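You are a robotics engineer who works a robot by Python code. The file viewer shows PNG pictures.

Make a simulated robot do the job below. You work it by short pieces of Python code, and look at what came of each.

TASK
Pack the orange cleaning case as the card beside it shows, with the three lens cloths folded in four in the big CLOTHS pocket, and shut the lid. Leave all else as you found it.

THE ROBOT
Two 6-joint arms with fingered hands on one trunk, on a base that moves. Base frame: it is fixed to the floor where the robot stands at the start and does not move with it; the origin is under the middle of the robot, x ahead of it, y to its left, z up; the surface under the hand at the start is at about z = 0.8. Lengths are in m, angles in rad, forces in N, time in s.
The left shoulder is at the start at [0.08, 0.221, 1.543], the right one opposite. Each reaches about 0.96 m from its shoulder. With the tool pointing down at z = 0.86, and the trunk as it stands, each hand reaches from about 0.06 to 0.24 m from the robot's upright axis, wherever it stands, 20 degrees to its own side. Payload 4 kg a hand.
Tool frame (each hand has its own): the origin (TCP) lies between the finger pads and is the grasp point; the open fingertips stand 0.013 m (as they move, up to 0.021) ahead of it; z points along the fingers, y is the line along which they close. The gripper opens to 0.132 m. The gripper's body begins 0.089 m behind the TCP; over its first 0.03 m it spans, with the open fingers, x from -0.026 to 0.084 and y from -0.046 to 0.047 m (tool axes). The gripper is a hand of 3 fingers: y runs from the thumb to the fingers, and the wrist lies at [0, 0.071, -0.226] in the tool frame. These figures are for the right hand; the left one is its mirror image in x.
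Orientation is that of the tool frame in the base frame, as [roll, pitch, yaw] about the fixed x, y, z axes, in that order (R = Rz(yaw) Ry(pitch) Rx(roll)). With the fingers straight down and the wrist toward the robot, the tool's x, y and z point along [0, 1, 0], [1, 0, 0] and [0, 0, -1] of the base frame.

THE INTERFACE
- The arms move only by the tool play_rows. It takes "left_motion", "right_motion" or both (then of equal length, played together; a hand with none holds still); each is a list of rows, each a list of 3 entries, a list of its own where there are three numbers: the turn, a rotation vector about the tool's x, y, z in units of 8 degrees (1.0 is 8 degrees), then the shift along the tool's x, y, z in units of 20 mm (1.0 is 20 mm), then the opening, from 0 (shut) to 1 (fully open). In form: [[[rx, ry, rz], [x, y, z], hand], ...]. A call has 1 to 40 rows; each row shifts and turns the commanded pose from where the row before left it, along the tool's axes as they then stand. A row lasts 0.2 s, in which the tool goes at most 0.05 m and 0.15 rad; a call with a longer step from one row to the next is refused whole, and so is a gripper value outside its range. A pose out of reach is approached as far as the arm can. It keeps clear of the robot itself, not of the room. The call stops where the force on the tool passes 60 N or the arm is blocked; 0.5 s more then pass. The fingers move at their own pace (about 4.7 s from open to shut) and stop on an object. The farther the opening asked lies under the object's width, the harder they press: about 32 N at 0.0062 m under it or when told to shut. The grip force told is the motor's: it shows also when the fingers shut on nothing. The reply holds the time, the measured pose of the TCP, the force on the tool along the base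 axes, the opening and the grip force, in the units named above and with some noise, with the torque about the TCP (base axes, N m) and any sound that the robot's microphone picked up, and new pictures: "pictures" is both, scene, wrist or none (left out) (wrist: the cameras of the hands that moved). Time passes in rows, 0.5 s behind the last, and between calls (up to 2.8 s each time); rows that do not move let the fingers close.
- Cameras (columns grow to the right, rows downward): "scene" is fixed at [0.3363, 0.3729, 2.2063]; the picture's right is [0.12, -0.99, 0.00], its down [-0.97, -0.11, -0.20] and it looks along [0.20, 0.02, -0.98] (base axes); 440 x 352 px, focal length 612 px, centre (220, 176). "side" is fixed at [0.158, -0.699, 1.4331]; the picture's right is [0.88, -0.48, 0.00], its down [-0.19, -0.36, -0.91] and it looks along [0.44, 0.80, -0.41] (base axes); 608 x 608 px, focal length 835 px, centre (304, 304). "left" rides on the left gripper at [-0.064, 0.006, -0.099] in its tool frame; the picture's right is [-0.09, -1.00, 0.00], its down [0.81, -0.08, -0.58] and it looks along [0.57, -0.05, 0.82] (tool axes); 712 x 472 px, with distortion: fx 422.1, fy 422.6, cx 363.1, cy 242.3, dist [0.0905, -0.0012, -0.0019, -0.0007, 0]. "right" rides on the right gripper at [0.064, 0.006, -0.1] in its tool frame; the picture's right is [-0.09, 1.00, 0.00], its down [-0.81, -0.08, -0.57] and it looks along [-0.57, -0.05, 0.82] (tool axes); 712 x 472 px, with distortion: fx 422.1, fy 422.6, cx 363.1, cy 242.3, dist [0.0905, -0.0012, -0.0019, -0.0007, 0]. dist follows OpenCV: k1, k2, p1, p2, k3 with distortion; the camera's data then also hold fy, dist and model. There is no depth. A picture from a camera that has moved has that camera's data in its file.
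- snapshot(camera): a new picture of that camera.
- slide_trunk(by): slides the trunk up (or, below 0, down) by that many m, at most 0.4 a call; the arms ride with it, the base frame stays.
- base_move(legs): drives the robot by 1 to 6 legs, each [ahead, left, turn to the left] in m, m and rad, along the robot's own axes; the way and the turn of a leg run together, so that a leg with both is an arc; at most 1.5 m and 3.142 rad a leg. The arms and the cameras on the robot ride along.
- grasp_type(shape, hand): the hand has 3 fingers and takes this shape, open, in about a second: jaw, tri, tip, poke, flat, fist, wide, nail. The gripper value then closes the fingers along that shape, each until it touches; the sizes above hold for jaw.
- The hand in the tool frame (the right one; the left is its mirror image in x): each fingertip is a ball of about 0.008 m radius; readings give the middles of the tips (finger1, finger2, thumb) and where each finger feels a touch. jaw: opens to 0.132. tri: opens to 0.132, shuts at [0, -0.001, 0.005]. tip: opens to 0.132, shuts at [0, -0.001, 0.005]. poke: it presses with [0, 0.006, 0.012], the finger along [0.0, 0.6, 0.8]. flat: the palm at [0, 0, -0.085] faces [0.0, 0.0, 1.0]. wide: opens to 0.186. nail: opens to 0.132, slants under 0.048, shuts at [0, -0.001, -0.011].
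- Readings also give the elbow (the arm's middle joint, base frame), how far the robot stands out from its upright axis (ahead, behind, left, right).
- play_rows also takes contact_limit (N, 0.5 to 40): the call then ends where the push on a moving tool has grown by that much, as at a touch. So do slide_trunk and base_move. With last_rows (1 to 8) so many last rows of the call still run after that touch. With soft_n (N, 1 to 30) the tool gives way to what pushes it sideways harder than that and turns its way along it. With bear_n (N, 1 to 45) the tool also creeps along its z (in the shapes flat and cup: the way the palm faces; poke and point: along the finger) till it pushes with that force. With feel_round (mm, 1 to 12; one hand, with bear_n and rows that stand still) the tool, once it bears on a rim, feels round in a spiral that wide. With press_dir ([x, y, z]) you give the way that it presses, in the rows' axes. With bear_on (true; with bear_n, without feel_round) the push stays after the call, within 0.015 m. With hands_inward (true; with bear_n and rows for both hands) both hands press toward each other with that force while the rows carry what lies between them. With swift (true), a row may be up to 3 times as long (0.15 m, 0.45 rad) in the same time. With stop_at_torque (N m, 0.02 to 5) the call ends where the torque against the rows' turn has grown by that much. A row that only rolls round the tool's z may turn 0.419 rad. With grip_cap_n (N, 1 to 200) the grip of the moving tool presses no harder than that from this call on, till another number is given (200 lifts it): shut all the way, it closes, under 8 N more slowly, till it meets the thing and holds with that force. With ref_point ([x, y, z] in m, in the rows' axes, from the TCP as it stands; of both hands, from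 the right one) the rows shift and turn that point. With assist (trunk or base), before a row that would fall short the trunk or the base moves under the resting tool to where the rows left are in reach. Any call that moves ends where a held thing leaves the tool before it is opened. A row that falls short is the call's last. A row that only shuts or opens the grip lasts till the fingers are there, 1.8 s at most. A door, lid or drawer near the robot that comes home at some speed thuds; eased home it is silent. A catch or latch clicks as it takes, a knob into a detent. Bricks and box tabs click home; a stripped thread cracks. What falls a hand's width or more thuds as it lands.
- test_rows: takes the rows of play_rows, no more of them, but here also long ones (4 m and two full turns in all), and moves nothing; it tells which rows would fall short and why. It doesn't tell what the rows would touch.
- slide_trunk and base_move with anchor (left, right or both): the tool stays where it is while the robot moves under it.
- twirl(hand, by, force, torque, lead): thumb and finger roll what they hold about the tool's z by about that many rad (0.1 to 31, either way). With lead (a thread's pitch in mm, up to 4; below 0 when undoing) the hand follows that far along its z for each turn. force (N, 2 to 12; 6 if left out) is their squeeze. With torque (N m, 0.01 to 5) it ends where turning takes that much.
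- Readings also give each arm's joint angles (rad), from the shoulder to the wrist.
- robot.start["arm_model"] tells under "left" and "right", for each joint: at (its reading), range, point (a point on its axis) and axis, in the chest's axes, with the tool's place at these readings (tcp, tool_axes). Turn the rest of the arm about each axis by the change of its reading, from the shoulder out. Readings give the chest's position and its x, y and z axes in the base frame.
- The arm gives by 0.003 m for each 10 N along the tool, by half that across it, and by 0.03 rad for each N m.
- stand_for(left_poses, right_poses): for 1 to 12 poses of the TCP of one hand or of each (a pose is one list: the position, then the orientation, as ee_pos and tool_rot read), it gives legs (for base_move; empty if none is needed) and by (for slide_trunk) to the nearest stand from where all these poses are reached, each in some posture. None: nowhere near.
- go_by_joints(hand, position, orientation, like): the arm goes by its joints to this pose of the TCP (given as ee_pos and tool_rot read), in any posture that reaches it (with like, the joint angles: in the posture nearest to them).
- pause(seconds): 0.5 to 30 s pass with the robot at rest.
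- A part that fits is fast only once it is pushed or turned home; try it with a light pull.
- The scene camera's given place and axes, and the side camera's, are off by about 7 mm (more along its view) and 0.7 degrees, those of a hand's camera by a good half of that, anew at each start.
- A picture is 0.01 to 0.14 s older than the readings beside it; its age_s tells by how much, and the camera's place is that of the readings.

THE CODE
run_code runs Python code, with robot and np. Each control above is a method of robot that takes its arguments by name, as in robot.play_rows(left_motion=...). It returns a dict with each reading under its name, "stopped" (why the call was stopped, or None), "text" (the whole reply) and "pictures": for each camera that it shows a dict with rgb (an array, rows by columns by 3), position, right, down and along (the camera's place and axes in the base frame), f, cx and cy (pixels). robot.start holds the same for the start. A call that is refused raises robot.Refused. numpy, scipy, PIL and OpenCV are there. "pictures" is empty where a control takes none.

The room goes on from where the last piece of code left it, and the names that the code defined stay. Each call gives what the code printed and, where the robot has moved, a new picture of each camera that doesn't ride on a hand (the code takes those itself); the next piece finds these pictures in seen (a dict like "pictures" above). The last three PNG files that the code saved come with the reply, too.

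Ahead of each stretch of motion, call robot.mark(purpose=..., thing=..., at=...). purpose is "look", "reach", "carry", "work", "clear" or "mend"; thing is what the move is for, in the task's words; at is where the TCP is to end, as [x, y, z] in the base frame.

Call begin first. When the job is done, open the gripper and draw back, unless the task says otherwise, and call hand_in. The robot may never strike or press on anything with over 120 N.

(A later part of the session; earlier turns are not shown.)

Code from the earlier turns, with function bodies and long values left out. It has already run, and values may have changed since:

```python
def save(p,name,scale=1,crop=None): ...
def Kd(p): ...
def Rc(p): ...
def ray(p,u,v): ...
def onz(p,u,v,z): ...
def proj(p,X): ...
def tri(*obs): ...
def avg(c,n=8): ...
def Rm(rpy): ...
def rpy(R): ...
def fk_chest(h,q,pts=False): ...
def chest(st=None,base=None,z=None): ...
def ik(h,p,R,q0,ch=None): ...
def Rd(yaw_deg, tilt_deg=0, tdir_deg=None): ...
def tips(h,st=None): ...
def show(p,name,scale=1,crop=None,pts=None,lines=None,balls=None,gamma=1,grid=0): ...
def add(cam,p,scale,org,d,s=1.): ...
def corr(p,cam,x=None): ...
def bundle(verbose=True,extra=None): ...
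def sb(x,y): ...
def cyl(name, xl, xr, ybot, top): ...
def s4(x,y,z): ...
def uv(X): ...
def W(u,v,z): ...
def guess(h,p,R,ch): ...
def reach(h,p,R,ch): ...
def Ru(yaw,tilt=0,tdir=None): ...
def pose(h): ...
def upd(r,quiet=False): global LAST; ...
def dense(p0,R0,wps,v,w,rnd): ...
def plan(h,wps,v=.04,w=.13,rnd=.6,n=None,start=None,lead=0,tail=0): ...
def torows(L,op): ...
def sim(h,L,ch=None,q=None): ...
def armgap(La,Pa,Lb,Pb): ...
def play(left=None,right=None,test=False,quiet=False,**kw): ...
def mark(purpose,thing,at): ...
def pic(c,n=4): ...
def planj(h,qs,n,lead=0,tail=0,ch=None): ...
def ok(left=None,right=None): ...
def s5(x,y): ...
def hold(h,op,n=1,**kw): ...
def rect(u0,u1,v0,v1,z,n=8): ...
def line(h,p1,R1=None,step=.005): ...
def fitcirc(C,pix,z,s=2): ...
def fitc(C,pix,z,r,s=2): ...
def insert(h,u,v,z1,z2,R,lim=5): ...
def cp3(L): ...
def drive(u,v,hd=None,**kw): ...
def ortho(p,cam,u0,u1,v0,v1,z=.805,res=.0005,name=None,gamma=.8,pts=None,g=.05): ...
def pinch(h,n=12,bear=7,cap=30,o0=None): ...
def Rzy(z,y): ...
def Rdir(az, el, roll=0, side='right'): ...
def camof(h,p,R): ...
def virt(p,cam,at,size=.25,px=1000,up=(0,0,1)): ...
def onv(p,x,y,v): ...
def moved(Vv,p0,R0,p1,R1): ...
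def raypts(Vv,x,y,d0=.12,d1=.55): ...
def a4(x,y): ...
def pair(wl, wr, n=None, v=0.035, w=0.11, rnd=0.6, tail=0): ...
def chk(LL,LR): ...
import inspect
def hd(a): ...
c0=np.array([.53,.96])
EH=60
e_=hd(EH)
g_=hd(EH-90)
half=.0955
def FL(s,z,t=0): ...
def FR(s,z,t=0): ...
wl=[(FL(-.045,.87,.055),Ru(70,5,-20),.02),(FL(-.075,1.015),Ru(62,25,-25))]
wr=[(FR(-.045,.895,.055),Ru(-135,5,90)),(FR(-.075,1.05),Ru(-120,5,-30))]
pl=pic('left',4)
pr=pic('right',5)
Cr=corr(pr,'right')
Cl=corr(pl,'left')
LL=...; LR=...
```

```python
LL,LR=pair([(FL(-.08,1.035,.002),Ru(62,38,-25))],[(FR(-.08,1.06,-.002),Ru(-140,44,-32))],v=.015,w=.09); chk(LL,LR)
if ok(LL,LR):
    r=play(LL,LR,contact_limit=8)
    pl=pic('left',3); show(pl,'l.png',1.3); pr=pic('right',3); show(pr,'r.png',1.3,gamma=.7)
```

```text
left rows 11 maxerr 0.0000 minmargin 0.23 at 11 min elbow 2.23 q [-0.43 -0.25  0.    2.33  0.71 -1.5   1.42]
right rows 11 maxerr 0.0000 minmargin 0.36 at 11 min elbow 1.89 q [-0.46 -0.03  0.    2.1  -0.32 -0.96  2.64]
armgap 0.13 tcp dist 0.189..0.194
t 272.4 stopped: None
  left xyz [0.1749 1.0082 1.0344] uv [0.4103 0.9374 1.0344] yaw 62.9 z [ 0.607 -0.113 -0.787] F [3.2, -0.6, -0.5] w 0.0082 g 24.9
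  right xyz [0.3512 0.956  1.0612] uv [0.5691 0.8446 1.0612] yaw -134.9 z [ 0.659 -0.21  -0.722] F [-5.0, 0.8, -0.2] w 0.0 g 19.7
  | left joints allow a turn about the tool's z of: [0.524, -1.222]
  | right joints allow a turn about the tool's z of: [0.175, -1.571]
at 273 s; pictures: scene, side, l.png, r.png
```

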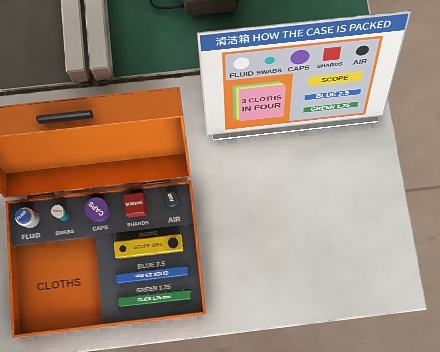

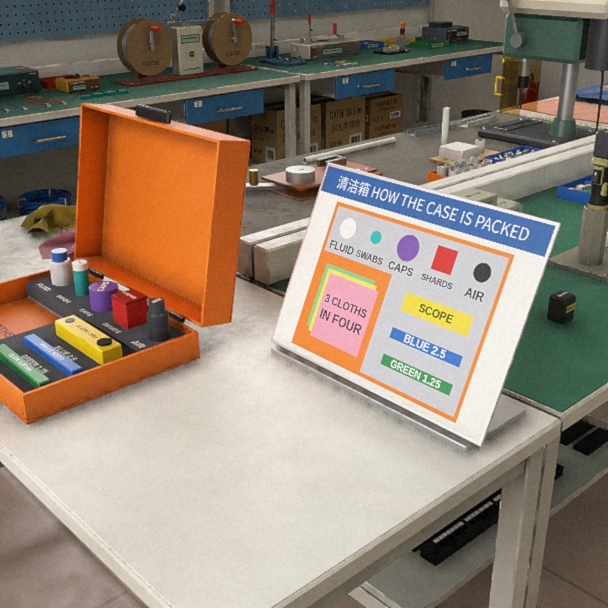

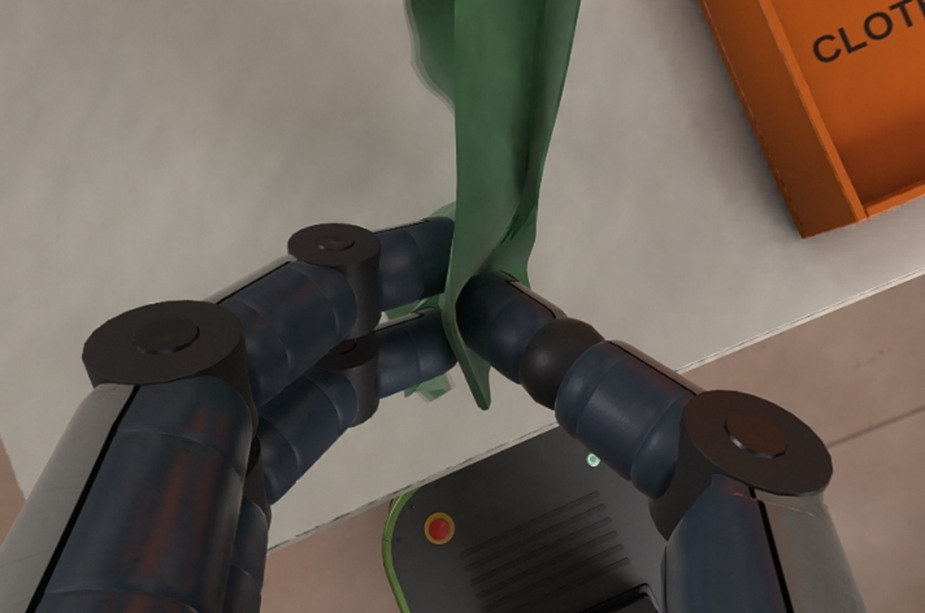

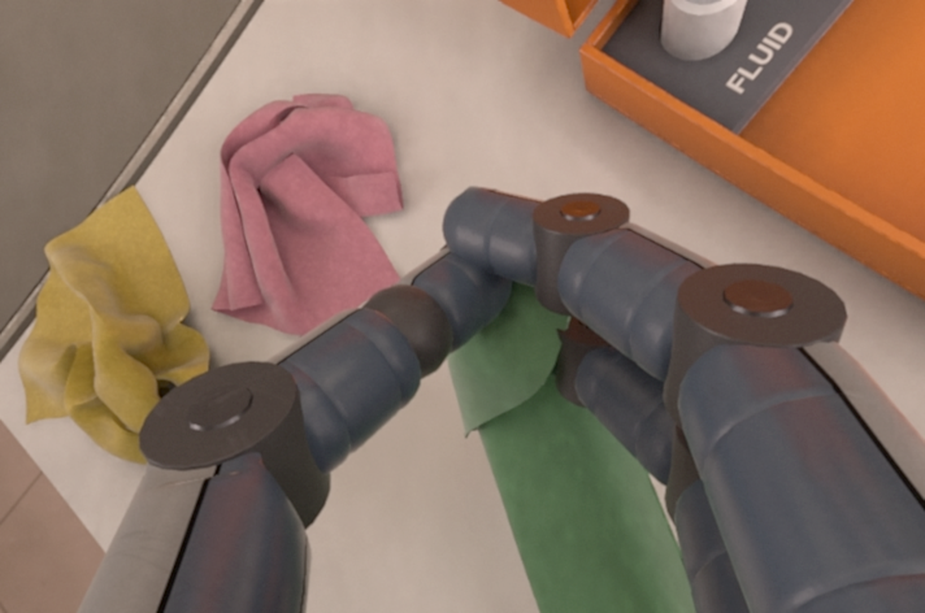

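```python
pl=pic('left',1); pr=pic('right',1)
Cr=corr(pr,'right'); Cl=corr(pl,'left')
def st(X): 
    q=uv(X); d=q[:2]-c0; return np.array([d@e_,d@g_,q[2]]).round(3)
print(st(pose('left')[0]),st(pose('right')[0]))
for z in (.81,.83,.85,.88): print(z,'R',st(onz(Cr,358,335,z)),proj(Cl,onz(Cr,358,335,z)).round(),'D',st(onz(Cl,335,305,z)))
show(pl,'l.png',3,crop=(250,0,500,330),gamma=.7,grid=50); show(pr,'r.png',3,crop=(300,170,560,472),gamma=.7,grid=50)
```

```text
[-0.079 -0.092  1.034] [-0.08   0.092  1.061]
0.81 R [0.016 0.059 0.81 ] [[260.  53.]] D [-0.07  -0.136  0.81 ]
0.83 R [0.01 0.06 0.83] [[263.  41.]] D [-0.07  -0.134  0.83 ]
0.85 R [0.003 0.06  0.85 ] [[266.  27.]] D [-0.071 -0.132  0.85 ]
0.88 R [-0.007  0.06   0.88 ] [[272.   2.]] D [-0.072 -0.129  0.88 ]
at 273 s; pictures: l.png, r.png
```

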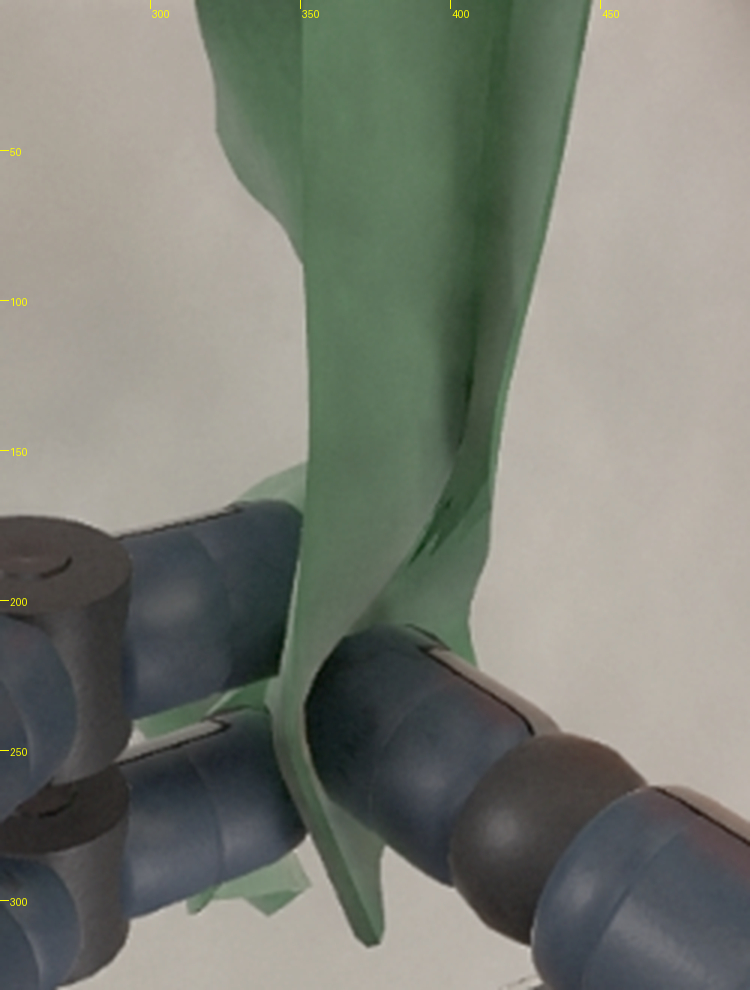

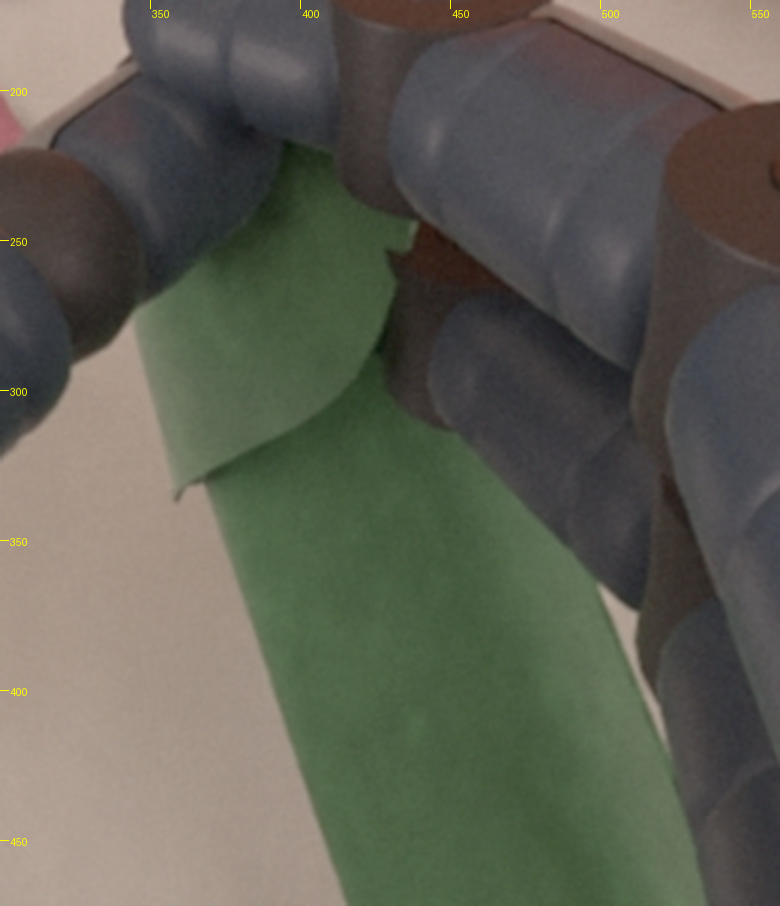

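```python
def ST3(s,t,z): return W(*(c0+s*e_+t*g_),z)
Ls=[np.array([ST3(s,t,z) for z in np.linspace(1.04,.83,8)]) for s,t in ((-.08,.11),(-.05,.09),(-.04,.06),(-.05,.04),(-.08,0),(-.08,-.11))]
for L in Ls: print(proj(Cr,L[[0,3,-1]]).round().tolist(),proj(Cl,L[[0,3,-1]]).round().tolist())
print(st(Cr['position']),st(Cl['position']))
show(Cr,'r.png',1.6,lines=Ls,gamma=.7,pts=np.array([L[-1] for L in Ls])); show(Cl,'l.png',1.6,lines=Ls,gamma=.7,pts=np.array([L[-1] for L in Ls]))
```

```text
[[367.0, 177.0], [413.0, 218.0], [439.0, 240.0]] [[460.0, -602.0], [408.0, -178.0], [387.0, -8.0]]
[[305.0, 265.0], [374.0, 272.0], [412.0, 276.0]] [[327.0, -525.0], [340.0, -143.0], [345.0, 13.0]]
[[305.0, 362.0], [375.0, 332.0], [414.0, 316.0]] [[274.0, -391.0], [312.0, -80.0], [327.0, 50.0]]
[[352.0, 416.0], [406.0, 364.0], [434.0, 336.0]] [[305.0, -292.0], [328.0, -34.0], [337.0, 78.0]]
[[498.0, 542.0], [493.0, 430.0], [492.0, 377.0]] [[400.0, -108.0], [379.0, 59.0], [369.0, 135.0]]
[[770.0, 1285.0], [610.0, 730.0], [558.0, 544.0]] [[350.0, 299.0], [351.0, 283.0], [352.0, 276.0]]
[-0.104  0.064  1.171] [-0.08  -0.1    1.155]
at 273 s; pictures: r.png, l.png
```

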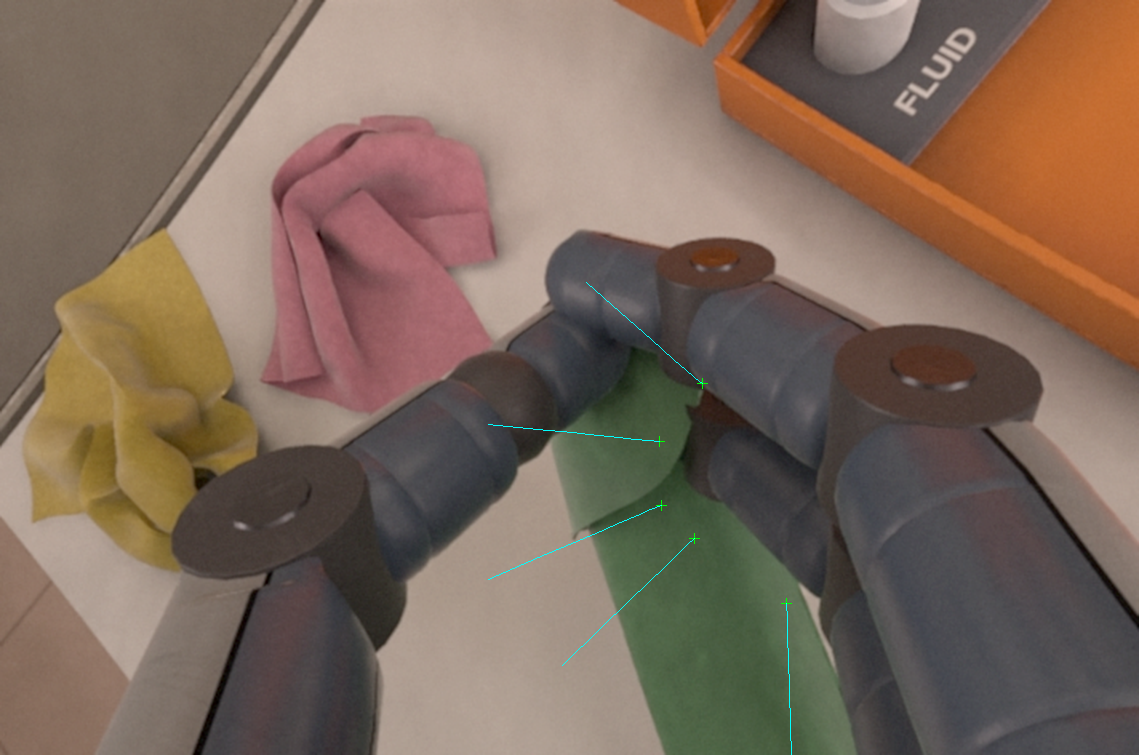

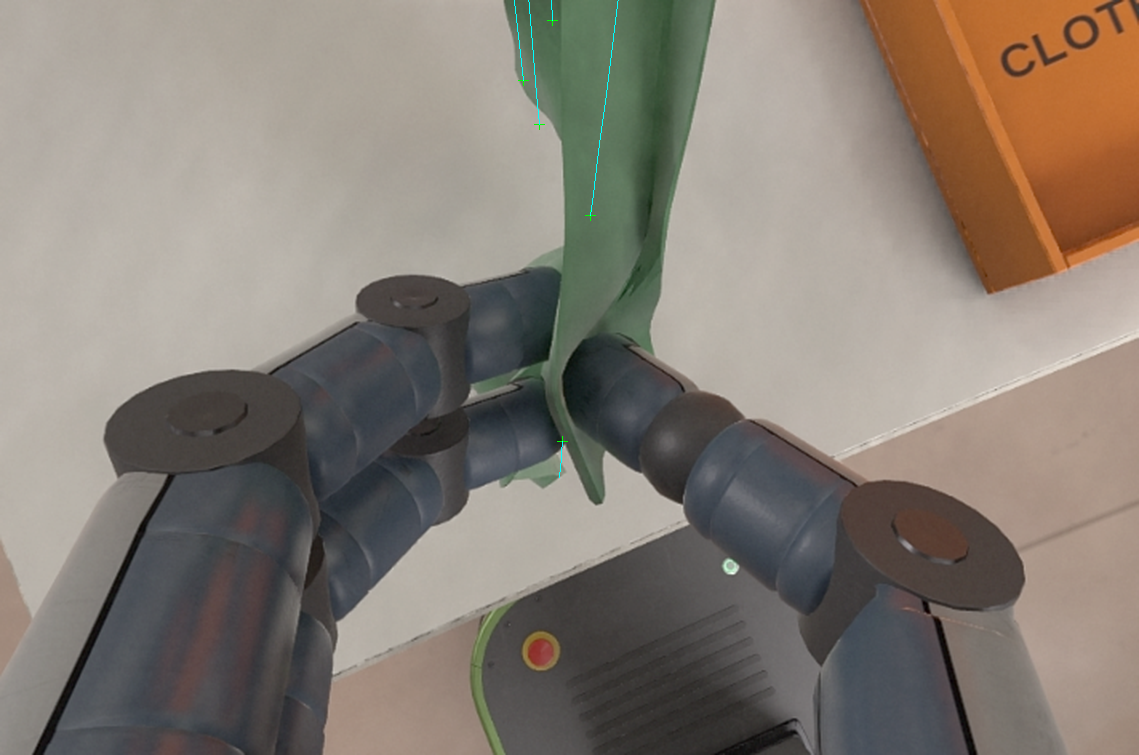

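```python
wl=[(FL(-.062,1.003,.006),Ru(62,36,-25)),(FL(.03,.925,.006),Ru(62,32,-25)),(FL(.12,.868,.006),Ru(62,28,-25))]
wr=[(FR(-.062,1.028,-.006),Ru(-140,44,-32)),(FR(.03,.95,-.006),Ru(-140,40,-32)),(FR(.12,.892,-.006),Ru(-140,34,-32))]
LL,LR=pair(wl,wr,v=.016,w=.09); chk(LL,LR)
if ok(LL,LR):
    mark('work','green lens cloth',FL(.12,.868,.006))
    r=play(LL,LR)
    pl=pic('left',3); show(pl,'l.png',1.3); pr=pic('right',3); show(pr,'r.png',1.3,gamma=.7)
```

```text
left rows 20 maxerr 0.0000 minmargin 0.24 at 0 min elbow 1.67 q [ 0.13 -0.02  0.    1.67  0.81 -1.7   0.86]
right rows 20 maxerr 0.0000 minmargin -0.20 at 20 min elbow 1.05 q [-0.63  0.44  0.    1.05 -0.61 -0.6   3.21]
armgap 0.122 tcp dist 0.181..0.186
right hand would fall short: row 15, 17, 19 (row 15: joint 6 at its end (1 is at the shoulder); short by 0.017 m and 0.017 rad; the last pose is in reach with the trunk moved by -0.35 m; with assist the robot looks for a place from which the rows are in reach)
left fingertips at the last pose, as now bent (base frame): [[0.246, 1.201, 0.871], [0.225, 1.207, 0.86], [0.231, 1.192, 0.867]]
right fingertips at the last pose, as now bent (base frame): [[0.419, 1.141, 0.894], [0.402, 1.15, 0.879], [0.412, 1.15, 0.888]]
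at 273 s; pictures: scene, side
```

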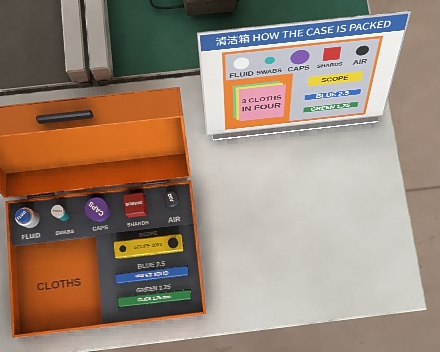

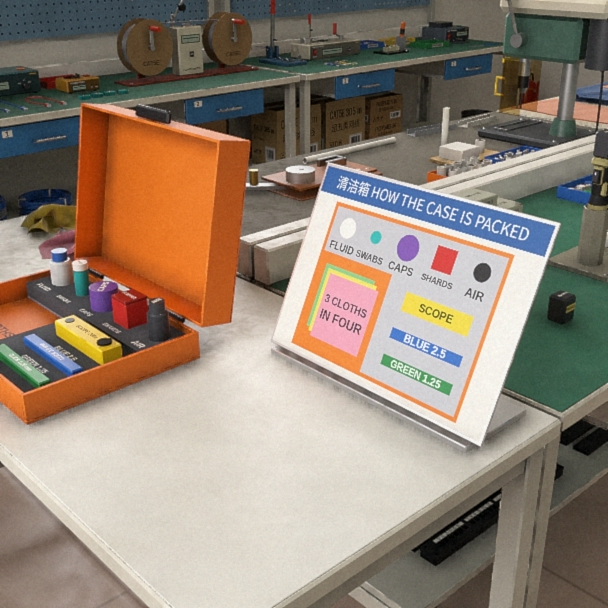

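```python
wl=[(FL(-.062,1.003,.006),Ru(62,36,-25)),(FL(.03,.925,.006),Ru(62,32,-25)),(FL(.12,.868,.006),Ru(62,24,-25))]
wr=[(FR(-.062,1.028,-.006),Ru(-140,44,-32)),(FR(.03,.95,-.006),Ru(-132,38,-25)),(FR(.12,.892,-.006),Ru(-122,26,-15))]
LL,LR=pair(wl,wr,v=.016,w=.09); chk(LL,LR)
if ok(LL,LR):
    mark('work','green lens cloth',FL(.12,.868,.006))
    r=play(LL,LR)
    pl=pic('left',3); show(pl,'l.png',1.3); pr=pic('right',3); show(pr,'r.png',1.3,gamma=.7)
```

```text
left rows 20 maxerr 0.0000 minmargin 0.24 at 0 min elbow 1.65 q [ 0.11  0.02  0.    1.65  0.78 -1.74  0.92]
right rows 20 maxerr 0.0000 minmargin 0.28 at 5 min elbow 1.15 q [-0.51  0.41  0.    1.15  0.14 -0.65  2.41]
armgap 0.123 tcp dist 0.181..0.186
t 277.4 stopped: None
  left xyz [0.2318 1.1982 0.8675] uv [0.5109 1.1083 0.8675] yaw 61.9 z [ 0.398 -0.085 -0.913] F [-0.7, -0.3, 0.0] w 0.0068 g 25.1
  right xyz [0.4084 1.1485 0.8911] uv [0.6706 1.0179 0.8911] yaw -120.7 z [ 0.444 -0.017 -0.896] F [-0.2, -0.4, -0.8] w 0.0 g 19.8
  | left joints allow a turn about the tool's z of: [0.698, -1.92]
  | right joints allow a turn about the tool's z of: [0.175, -2.094]
at 277 s; pictures: scene, side, l.png, r.png
```

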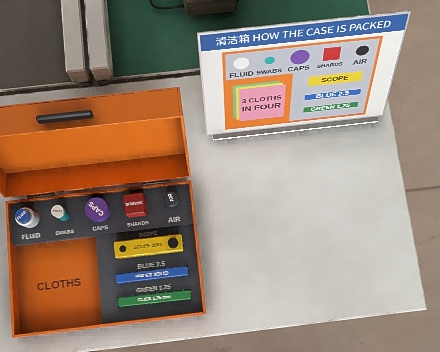

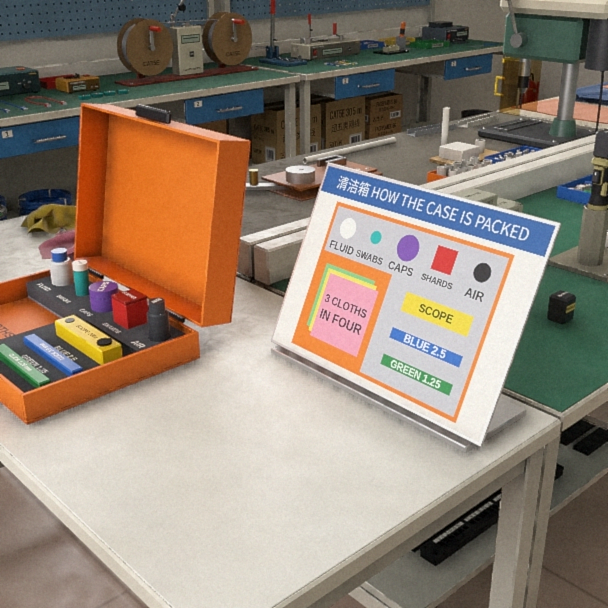

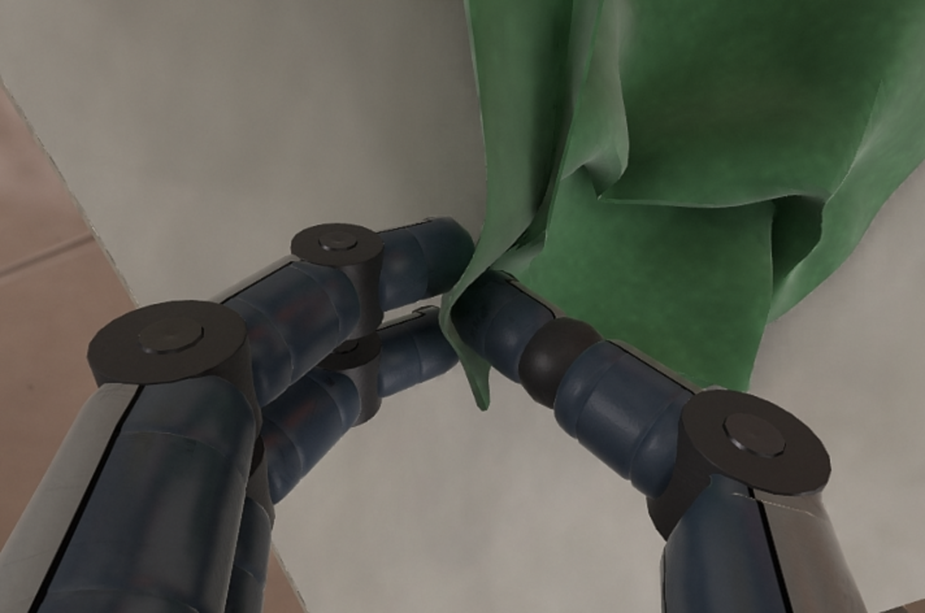

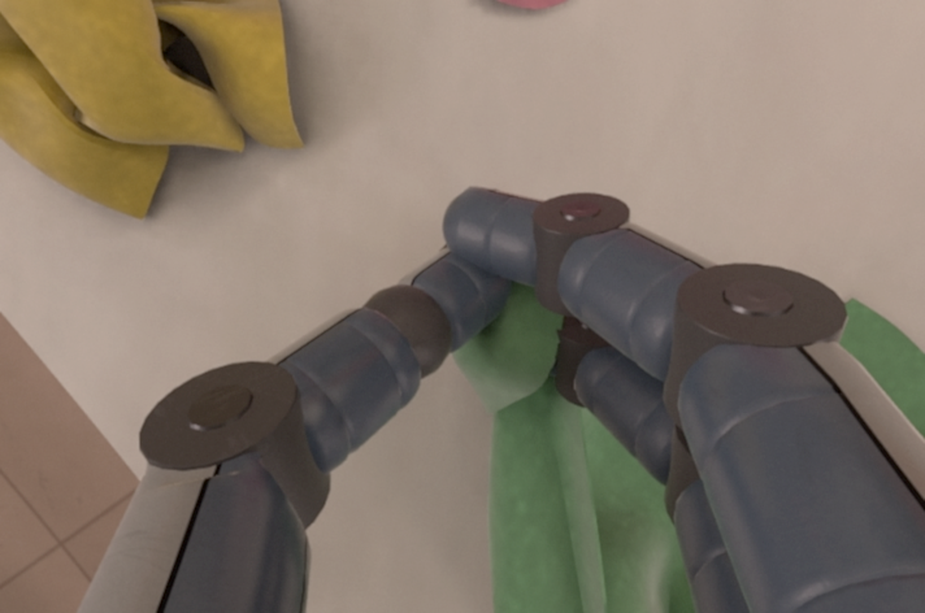

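```python
pl=pic('left',4); pr=pic('right',4)
ortho(pl,'left',.33,.75,.80,1.2,z=.806,res=.0005,name='a.png',gamma=.65); ortho(pr,'right',.40,.82,.80,1.2,z=.806,res=.0005,name='b.png')
show(pl,'l.png',2.6,crop=(330,0,712,350),gamma=.6,grid=50)
```

```text
at 277 s; pictures: a.png, b.png, l.png
```

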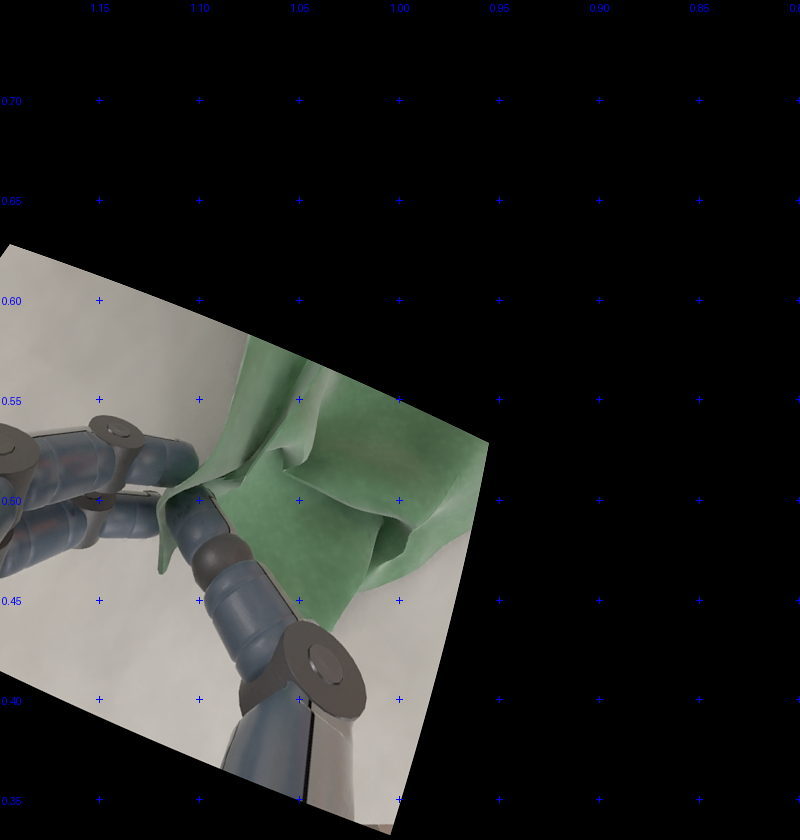

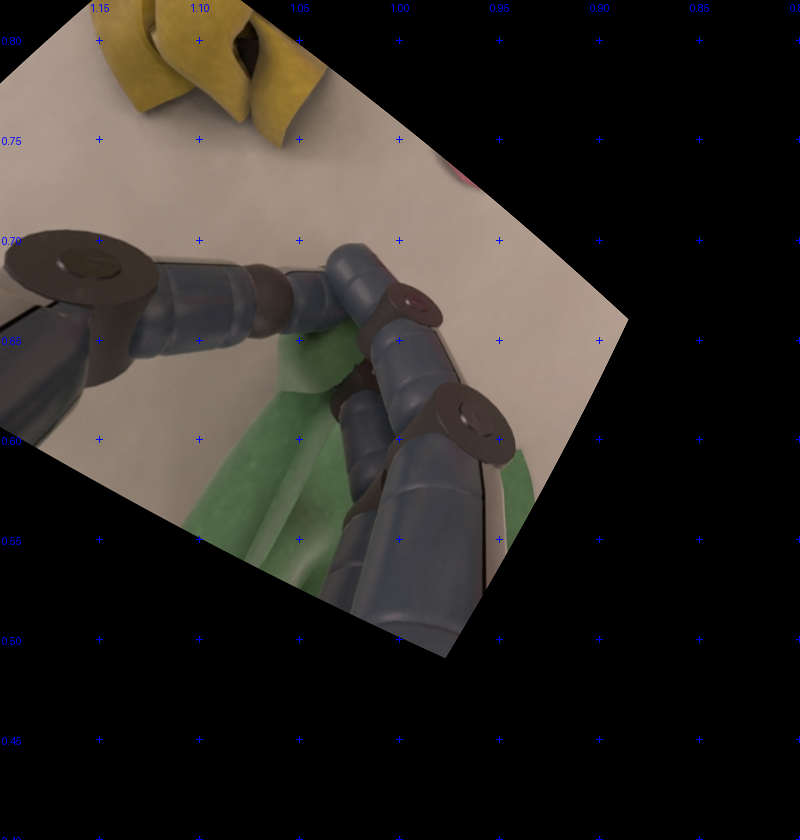

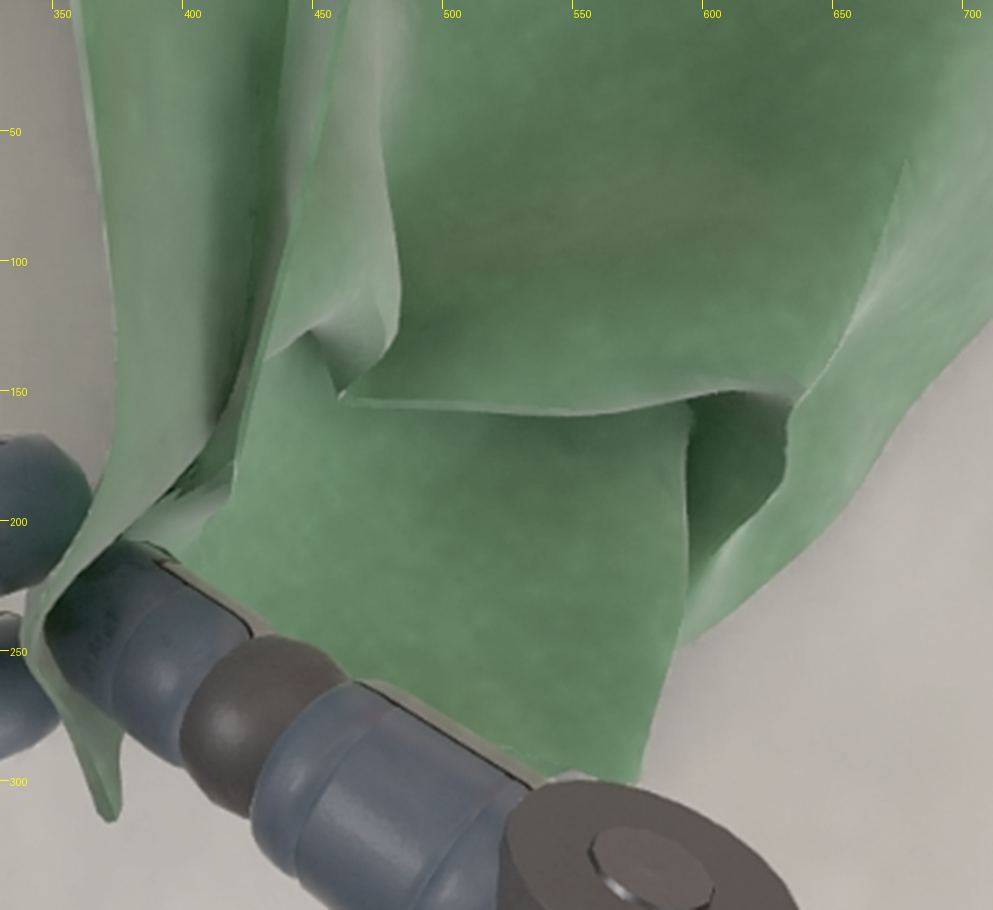

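```python
mark('mend','green lens cloth',W(.515,1.155,.83))
wl=[(W(.515,1.155,.83),Ru(64,8,-25))]; wr=[(W(.678,1.065,.832),Ru(-128,8,0))]
LL,LR=pair(wl,wr,v=.016,w=.09); chk(LL,LR)
if ok(LL,LR):
    play(LL,LR,quiet=True)
    pl_,Rl_=pose('left'); pr_,Rr_=pose('right')
    play(([(pl_,Rl_)]*2,.25),([(pr_,Rr_)]*2,.25),quiet=True)
    wl=[(W(.52,1.17,.875),Ru(64,12,-25)),(W(.46,1.10,.94),Ru(62,25,-20))]; wr=[(W(.68,1.08,.885),Ru(-122,8,0)),(W(.64,1.0,.94),Ru(-118,22,-10))]
    LL,LR=pair(wl,wr,v=.02,w=.09); chk(LL,LR)
    if ok(LL,LR):
        op=np.minimum(.25+.04*np.arange(1,len(LL)),.42)
        r=play((LL,op),(LR,op))
        pl=pic('left',3); show(pl,'l.png',1.3); pr=pic('right',3); show(pr,'r.png',1.3,gamma=.7)
```

```text
left rows 8 maxerr 0.0000 minmargin 0.16 at 8 min elbow 1.40 q [ 0.14  0.17  0.    1.4   0.66 -1.85  1.01]
right rows 8 maxerr 0.0000 minmargin 0.28 at 8 min elbow 0.32 q [-0.49  0.82  0.    0.32  0.53 -0.42  2.29]
armgap 0.174 tcp dist 0.185..0.186
left rows 11 maxerr 0.0000 minmargin 0.07 at 5 min elbow 1.40 q [ 0.08 -0.13  0.    2.02  0.79 -1.85  1.08]
right rows 11 maxerr 0.0000 minmargin 0.31 at 0 min elbow 0.35 q [-0.47  0.33  0.    1.44  0.26 -0.92  2.33]
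armgap 0.184 tcp dist 0.185..0.206
t 284.8 stopped: None
  left xyz [0.1837 1.1773 0.94  ] uv [0.4592 1.0995 0.94  ] yaw 62.8 z [ 0.422 -0.047 -0.905] F [0.3, 0.4, -0.1] w 0.055 g 0.0
  right xyz [0.3831 1.123  0.9392] uv [0.6399 0.9992 0.9392] yaw -116.7 z [ 0.366  0.028 -0.93 ] F [-0.2, 0.1, -0.4] w 0.0547 g 0.0
  | left joints allow a turn about the tool's z of: [0.175, -1.745]
  | right joints allow a turn about the tool's z of: [0.349, -5.585]
at 285 s; pictures: scene, side, l.png, r.png
```

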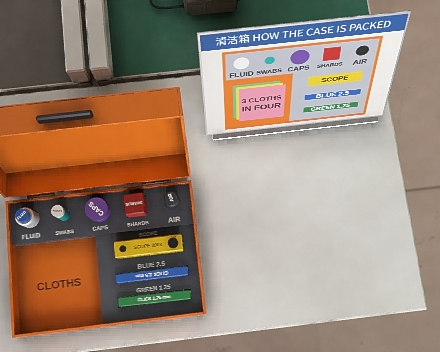

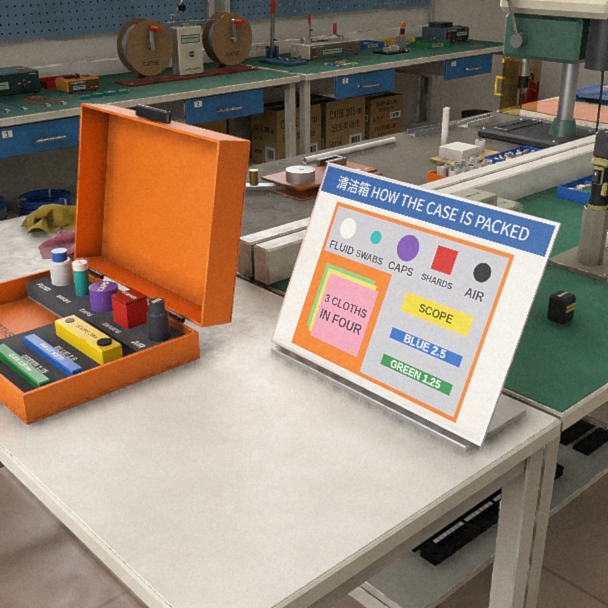

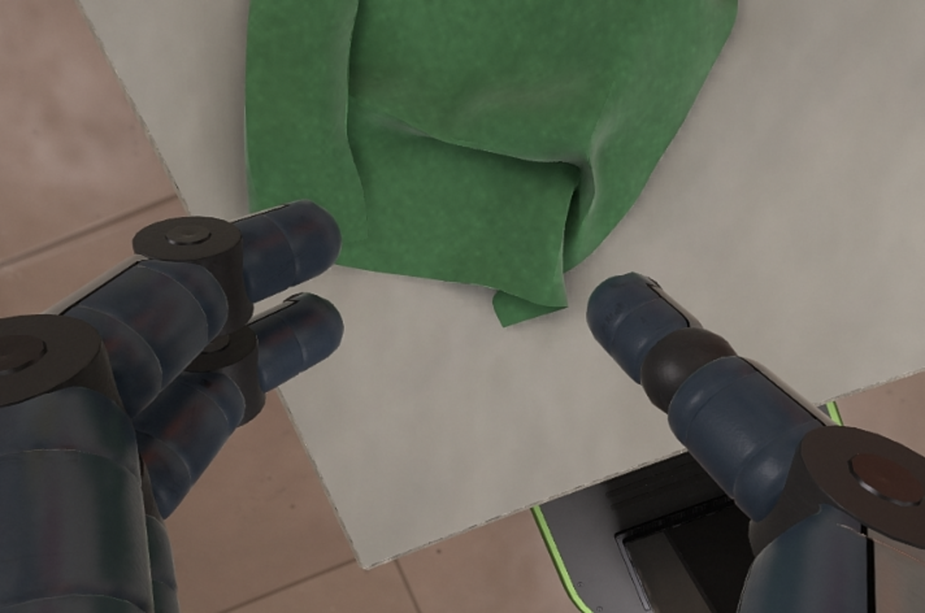

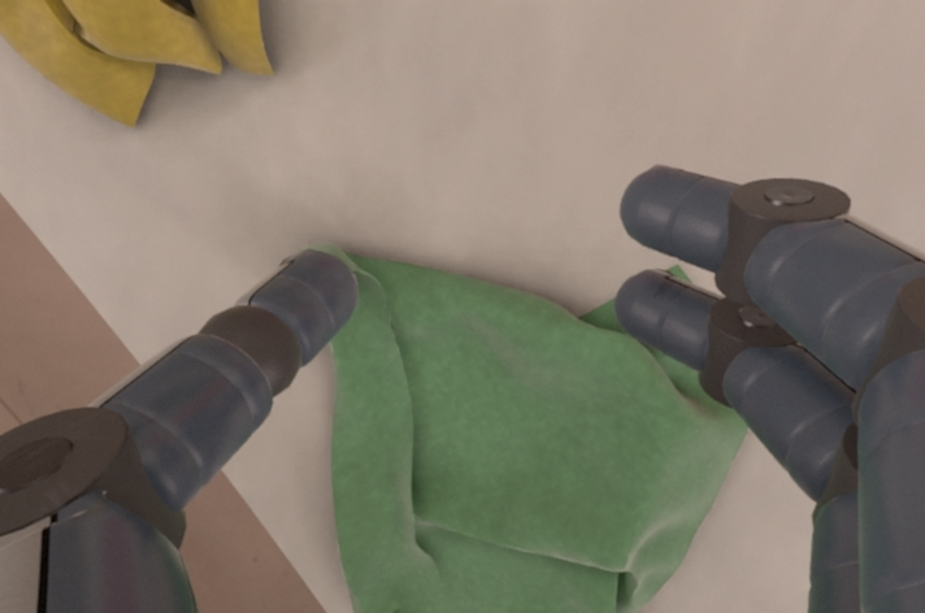

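```python
pl=pic('left',4); pr=pic('right',4)
ortho(pl,'left',.36,.72,.86,1.22,z=.808,res=.0004,name='a.png',gamma=.65); ortho(pr,'right',.40,.76,.86,1.22,z=.808,res=.0004,name='b.png',gamma=.9)
show(pl,'l.png',2.6,crop=(160,0,600,300),gamma=.6,grid=50)
```

```text
at 285 s; pictures: a.png, b.png, l.png
```

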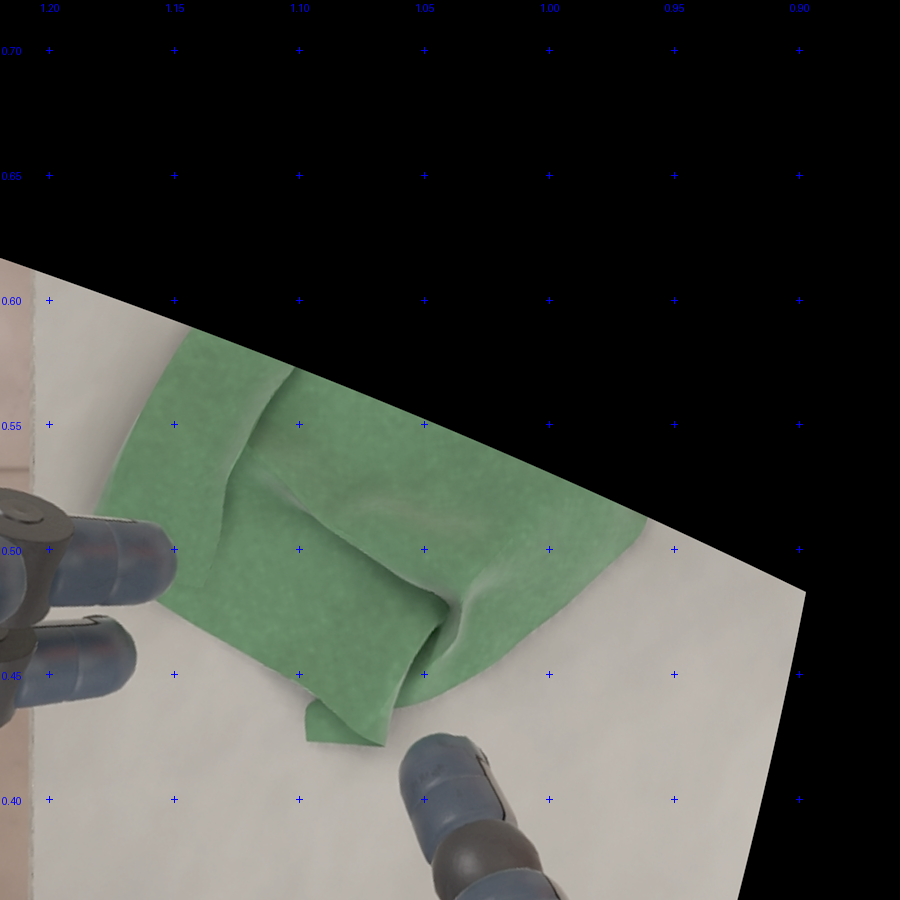

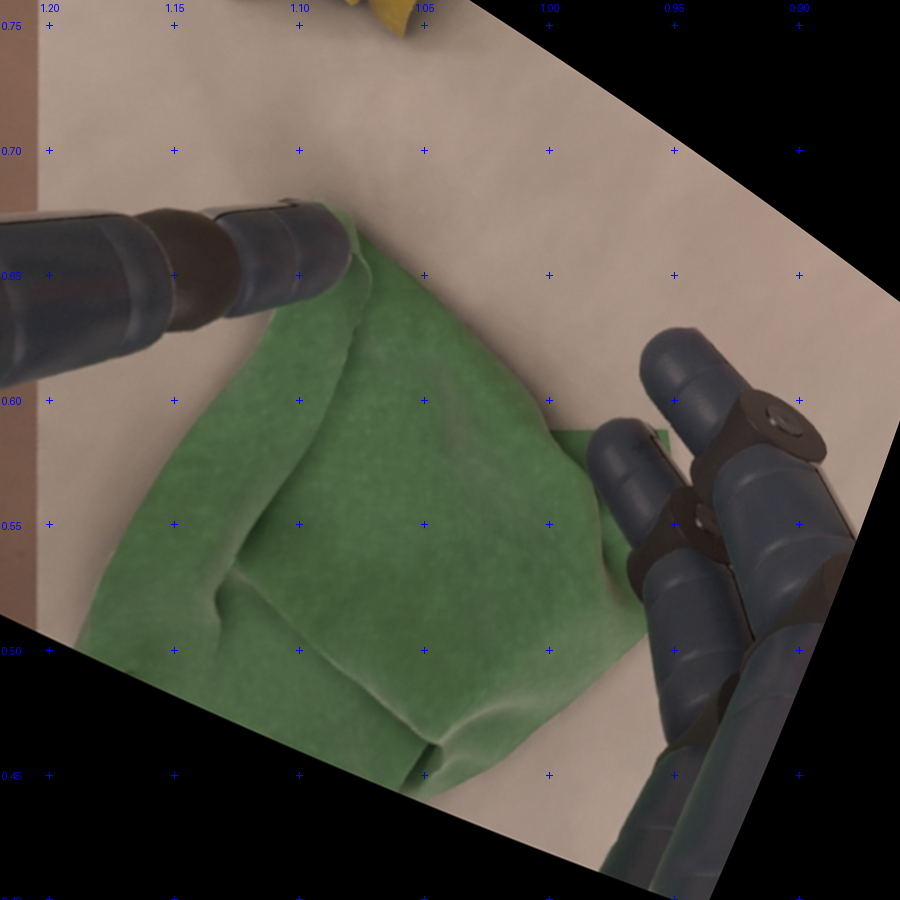

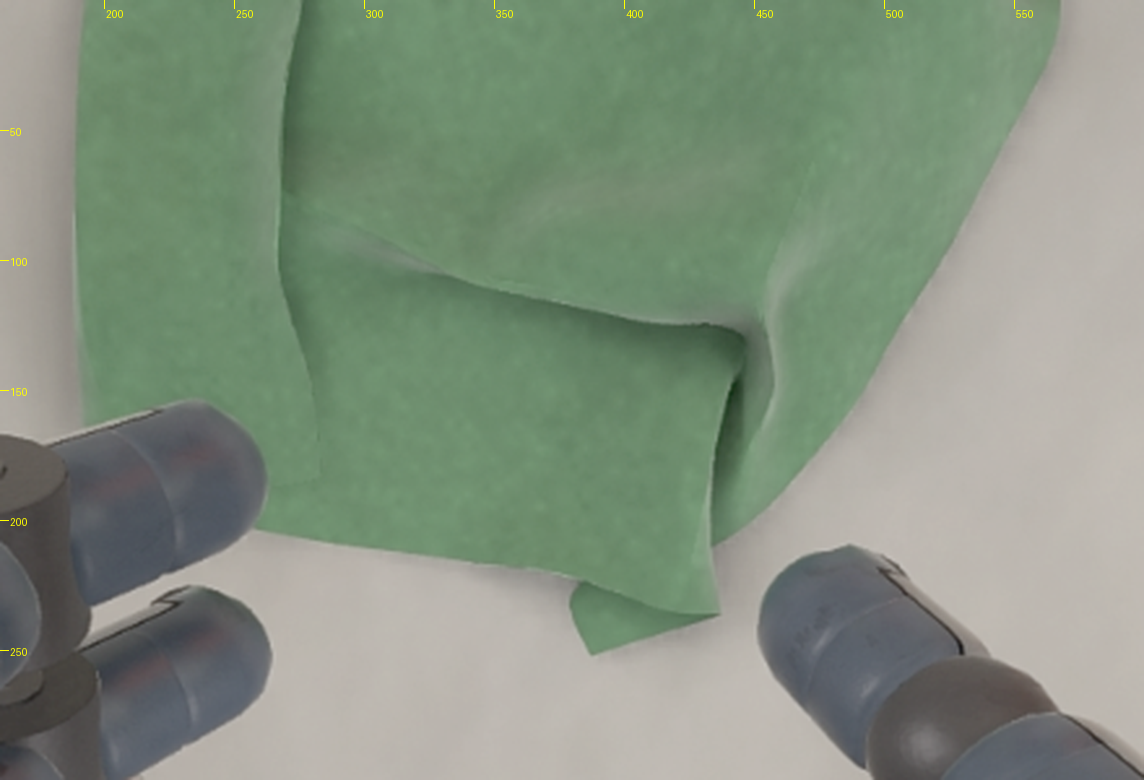

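```python
P=np.array([.5075,1.1265])
L=plan('left',[(W(*P,.85),Ru(62)),(W(*P,.822),Ru(62),.01)],v=.02); sim('left',L)
L2=plan('left',[(W(*(P+.065*hd(-110)),.815),Ru(62))],start=L[-1],v=.01); sim('left',L+L2)
if ok(L+L2[1:]):
    mark('mend','green lens cloth',W(*P,.815))
    r=play(left=(L,np.maximum(.42-.04*np.arange(1,len(L)),.136)))
    hold('left',.136,4,bear_n=4)
    pl=pic('left',3); show(pl,'l.png',1.3); pr=pic('right',3); show(pr,'r.png',1.3,gamma=.7)
```

```text
left rows 11 maxerr 0.0000 minmargin 0.06 at 6 min elbow 1.30 q [ 0.04  0.23  0.    1.3   0.62 -1.88  1.12]
left rows 21 maxerr 0.0000 minmargin 0.06 at 6 min elbow 1.30 q [-0.09  0.17  0.    1.36  0.65 -1.8   1.23]
t 287.3 stopped: None
  left xyz [0.2244 1.215  0.8224] uv [0.5077 1.1264 0.8224] yaw 62.0 z [-0.003  0.002 -1.   ] F [0.6, 0.1, -0.4] w 0.0167 g 0.1
  right xyz [0.3833 1.1232 0.9393] uv [0.6402 0.9993 0.9393] yaw -116.7 z [ 0.366  0.028 -0.93 ] F [-0.4, 0.2, -0.4] w 0.0547 g 0.1
  | left joints allow a turn about the tool's z of: [0.175, -1.745]
t 288.6 stopped: None
  left xyz [0.2242 1.2155 0.8163] uv [0.5077 1.1269 0.8163] yaw 62.0 z [-0.003  0.002 -1.   ] F [0.8, 0.1, 0.0] w 0.0168 g 0.1
  right xyz [0.3833 1.1232 0.9393] uv [0.6402 0.9993 0.9393] yaw -116.7 z [ 0.366  0.028 -0.93 ] F [-0.2, -0.1, -0.5] w 0.0547 g 0.1
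  | left_mean force: [0.46, 0.05, -0.14]
  | right_mean force: [-0.36, 0.01, -0.5]
  | left joints allow a turn about the tool's z of: [0.349, -1.745]
at 289 s; pictures: scene, side, l.png, r.png
```

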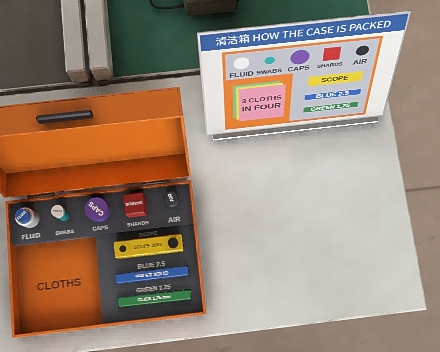

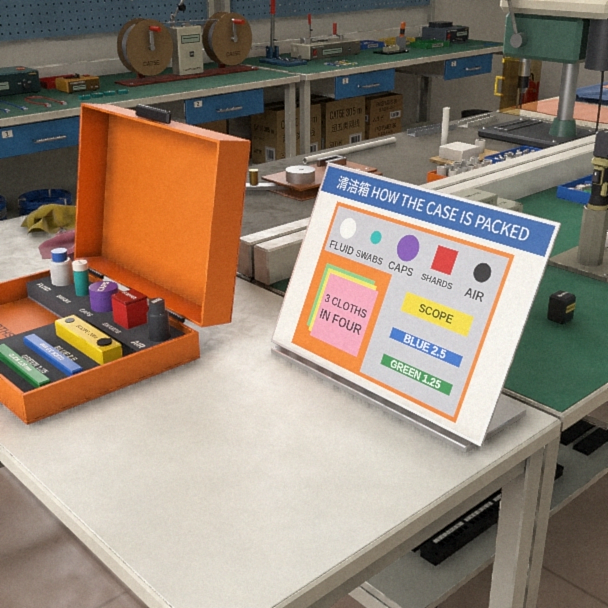

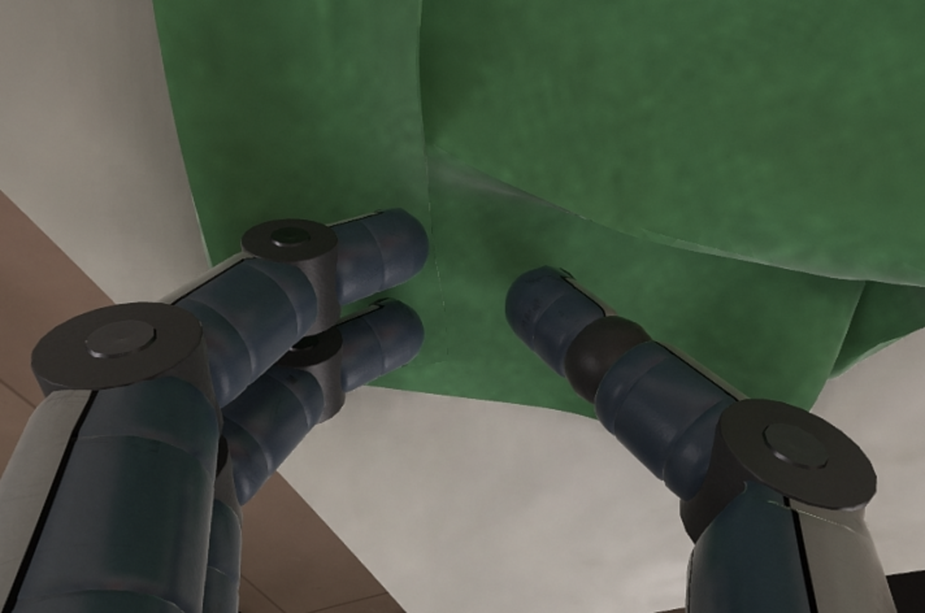

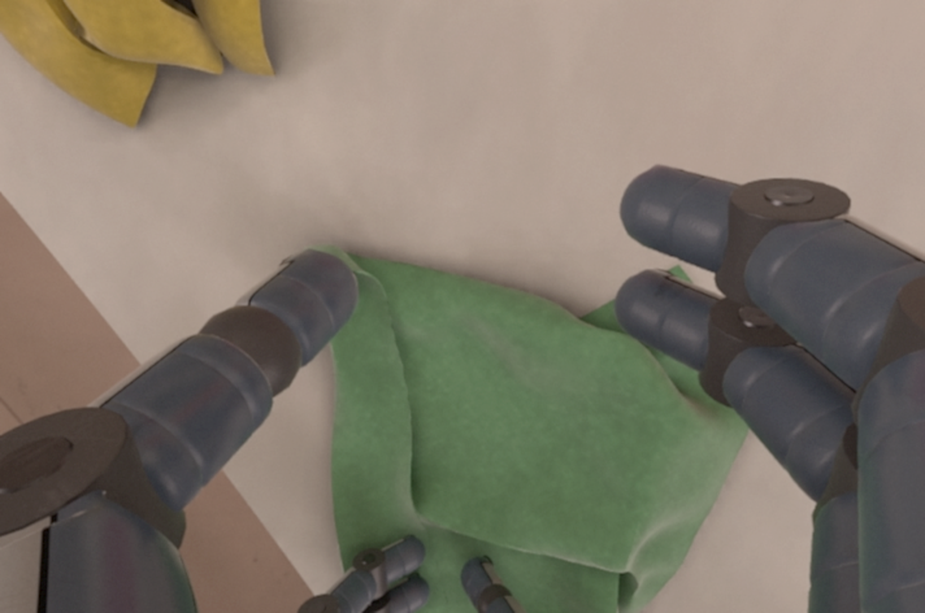

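```python
p,R=pose('left'); q=uv(p)
L=plan('left',[(W(*(q[:2]+.065*hd(-110)),q[2]),R)],v=.008,lead=5)
mark('mend','green lens cloth',L[-1][0])
r=play(left=L,bear_n=4)
pl=pic('left',3); show(pl,'l.png',1.3); pr=pic('right',3); show(pr,'r.png',1.3,gamma=.7)
```

```text
t 292.3 stopped: None
  left xyz [0.2182 1.1509 0.8151] uv [0.4864 1.0656 0.8151] yaw 62.0 z [-0.001  0.006 -1.   ] F [0.5, 0.9, 3.7] w 0.0194 g 0.0
  right xyz [0.3832 1.1231 0.9394] uv [0.64   0.9993 0.9394] yaw -116.7 z [ 0.366  0.028 -0.93 ] F [-0.3, 0.0, -0.6] w 0.0547 g 0.0
  | left joints allow a turn about the tool's z of: [0.349, -1.571]
at 292 s; pictures: scene, side, l.png, r.png
```

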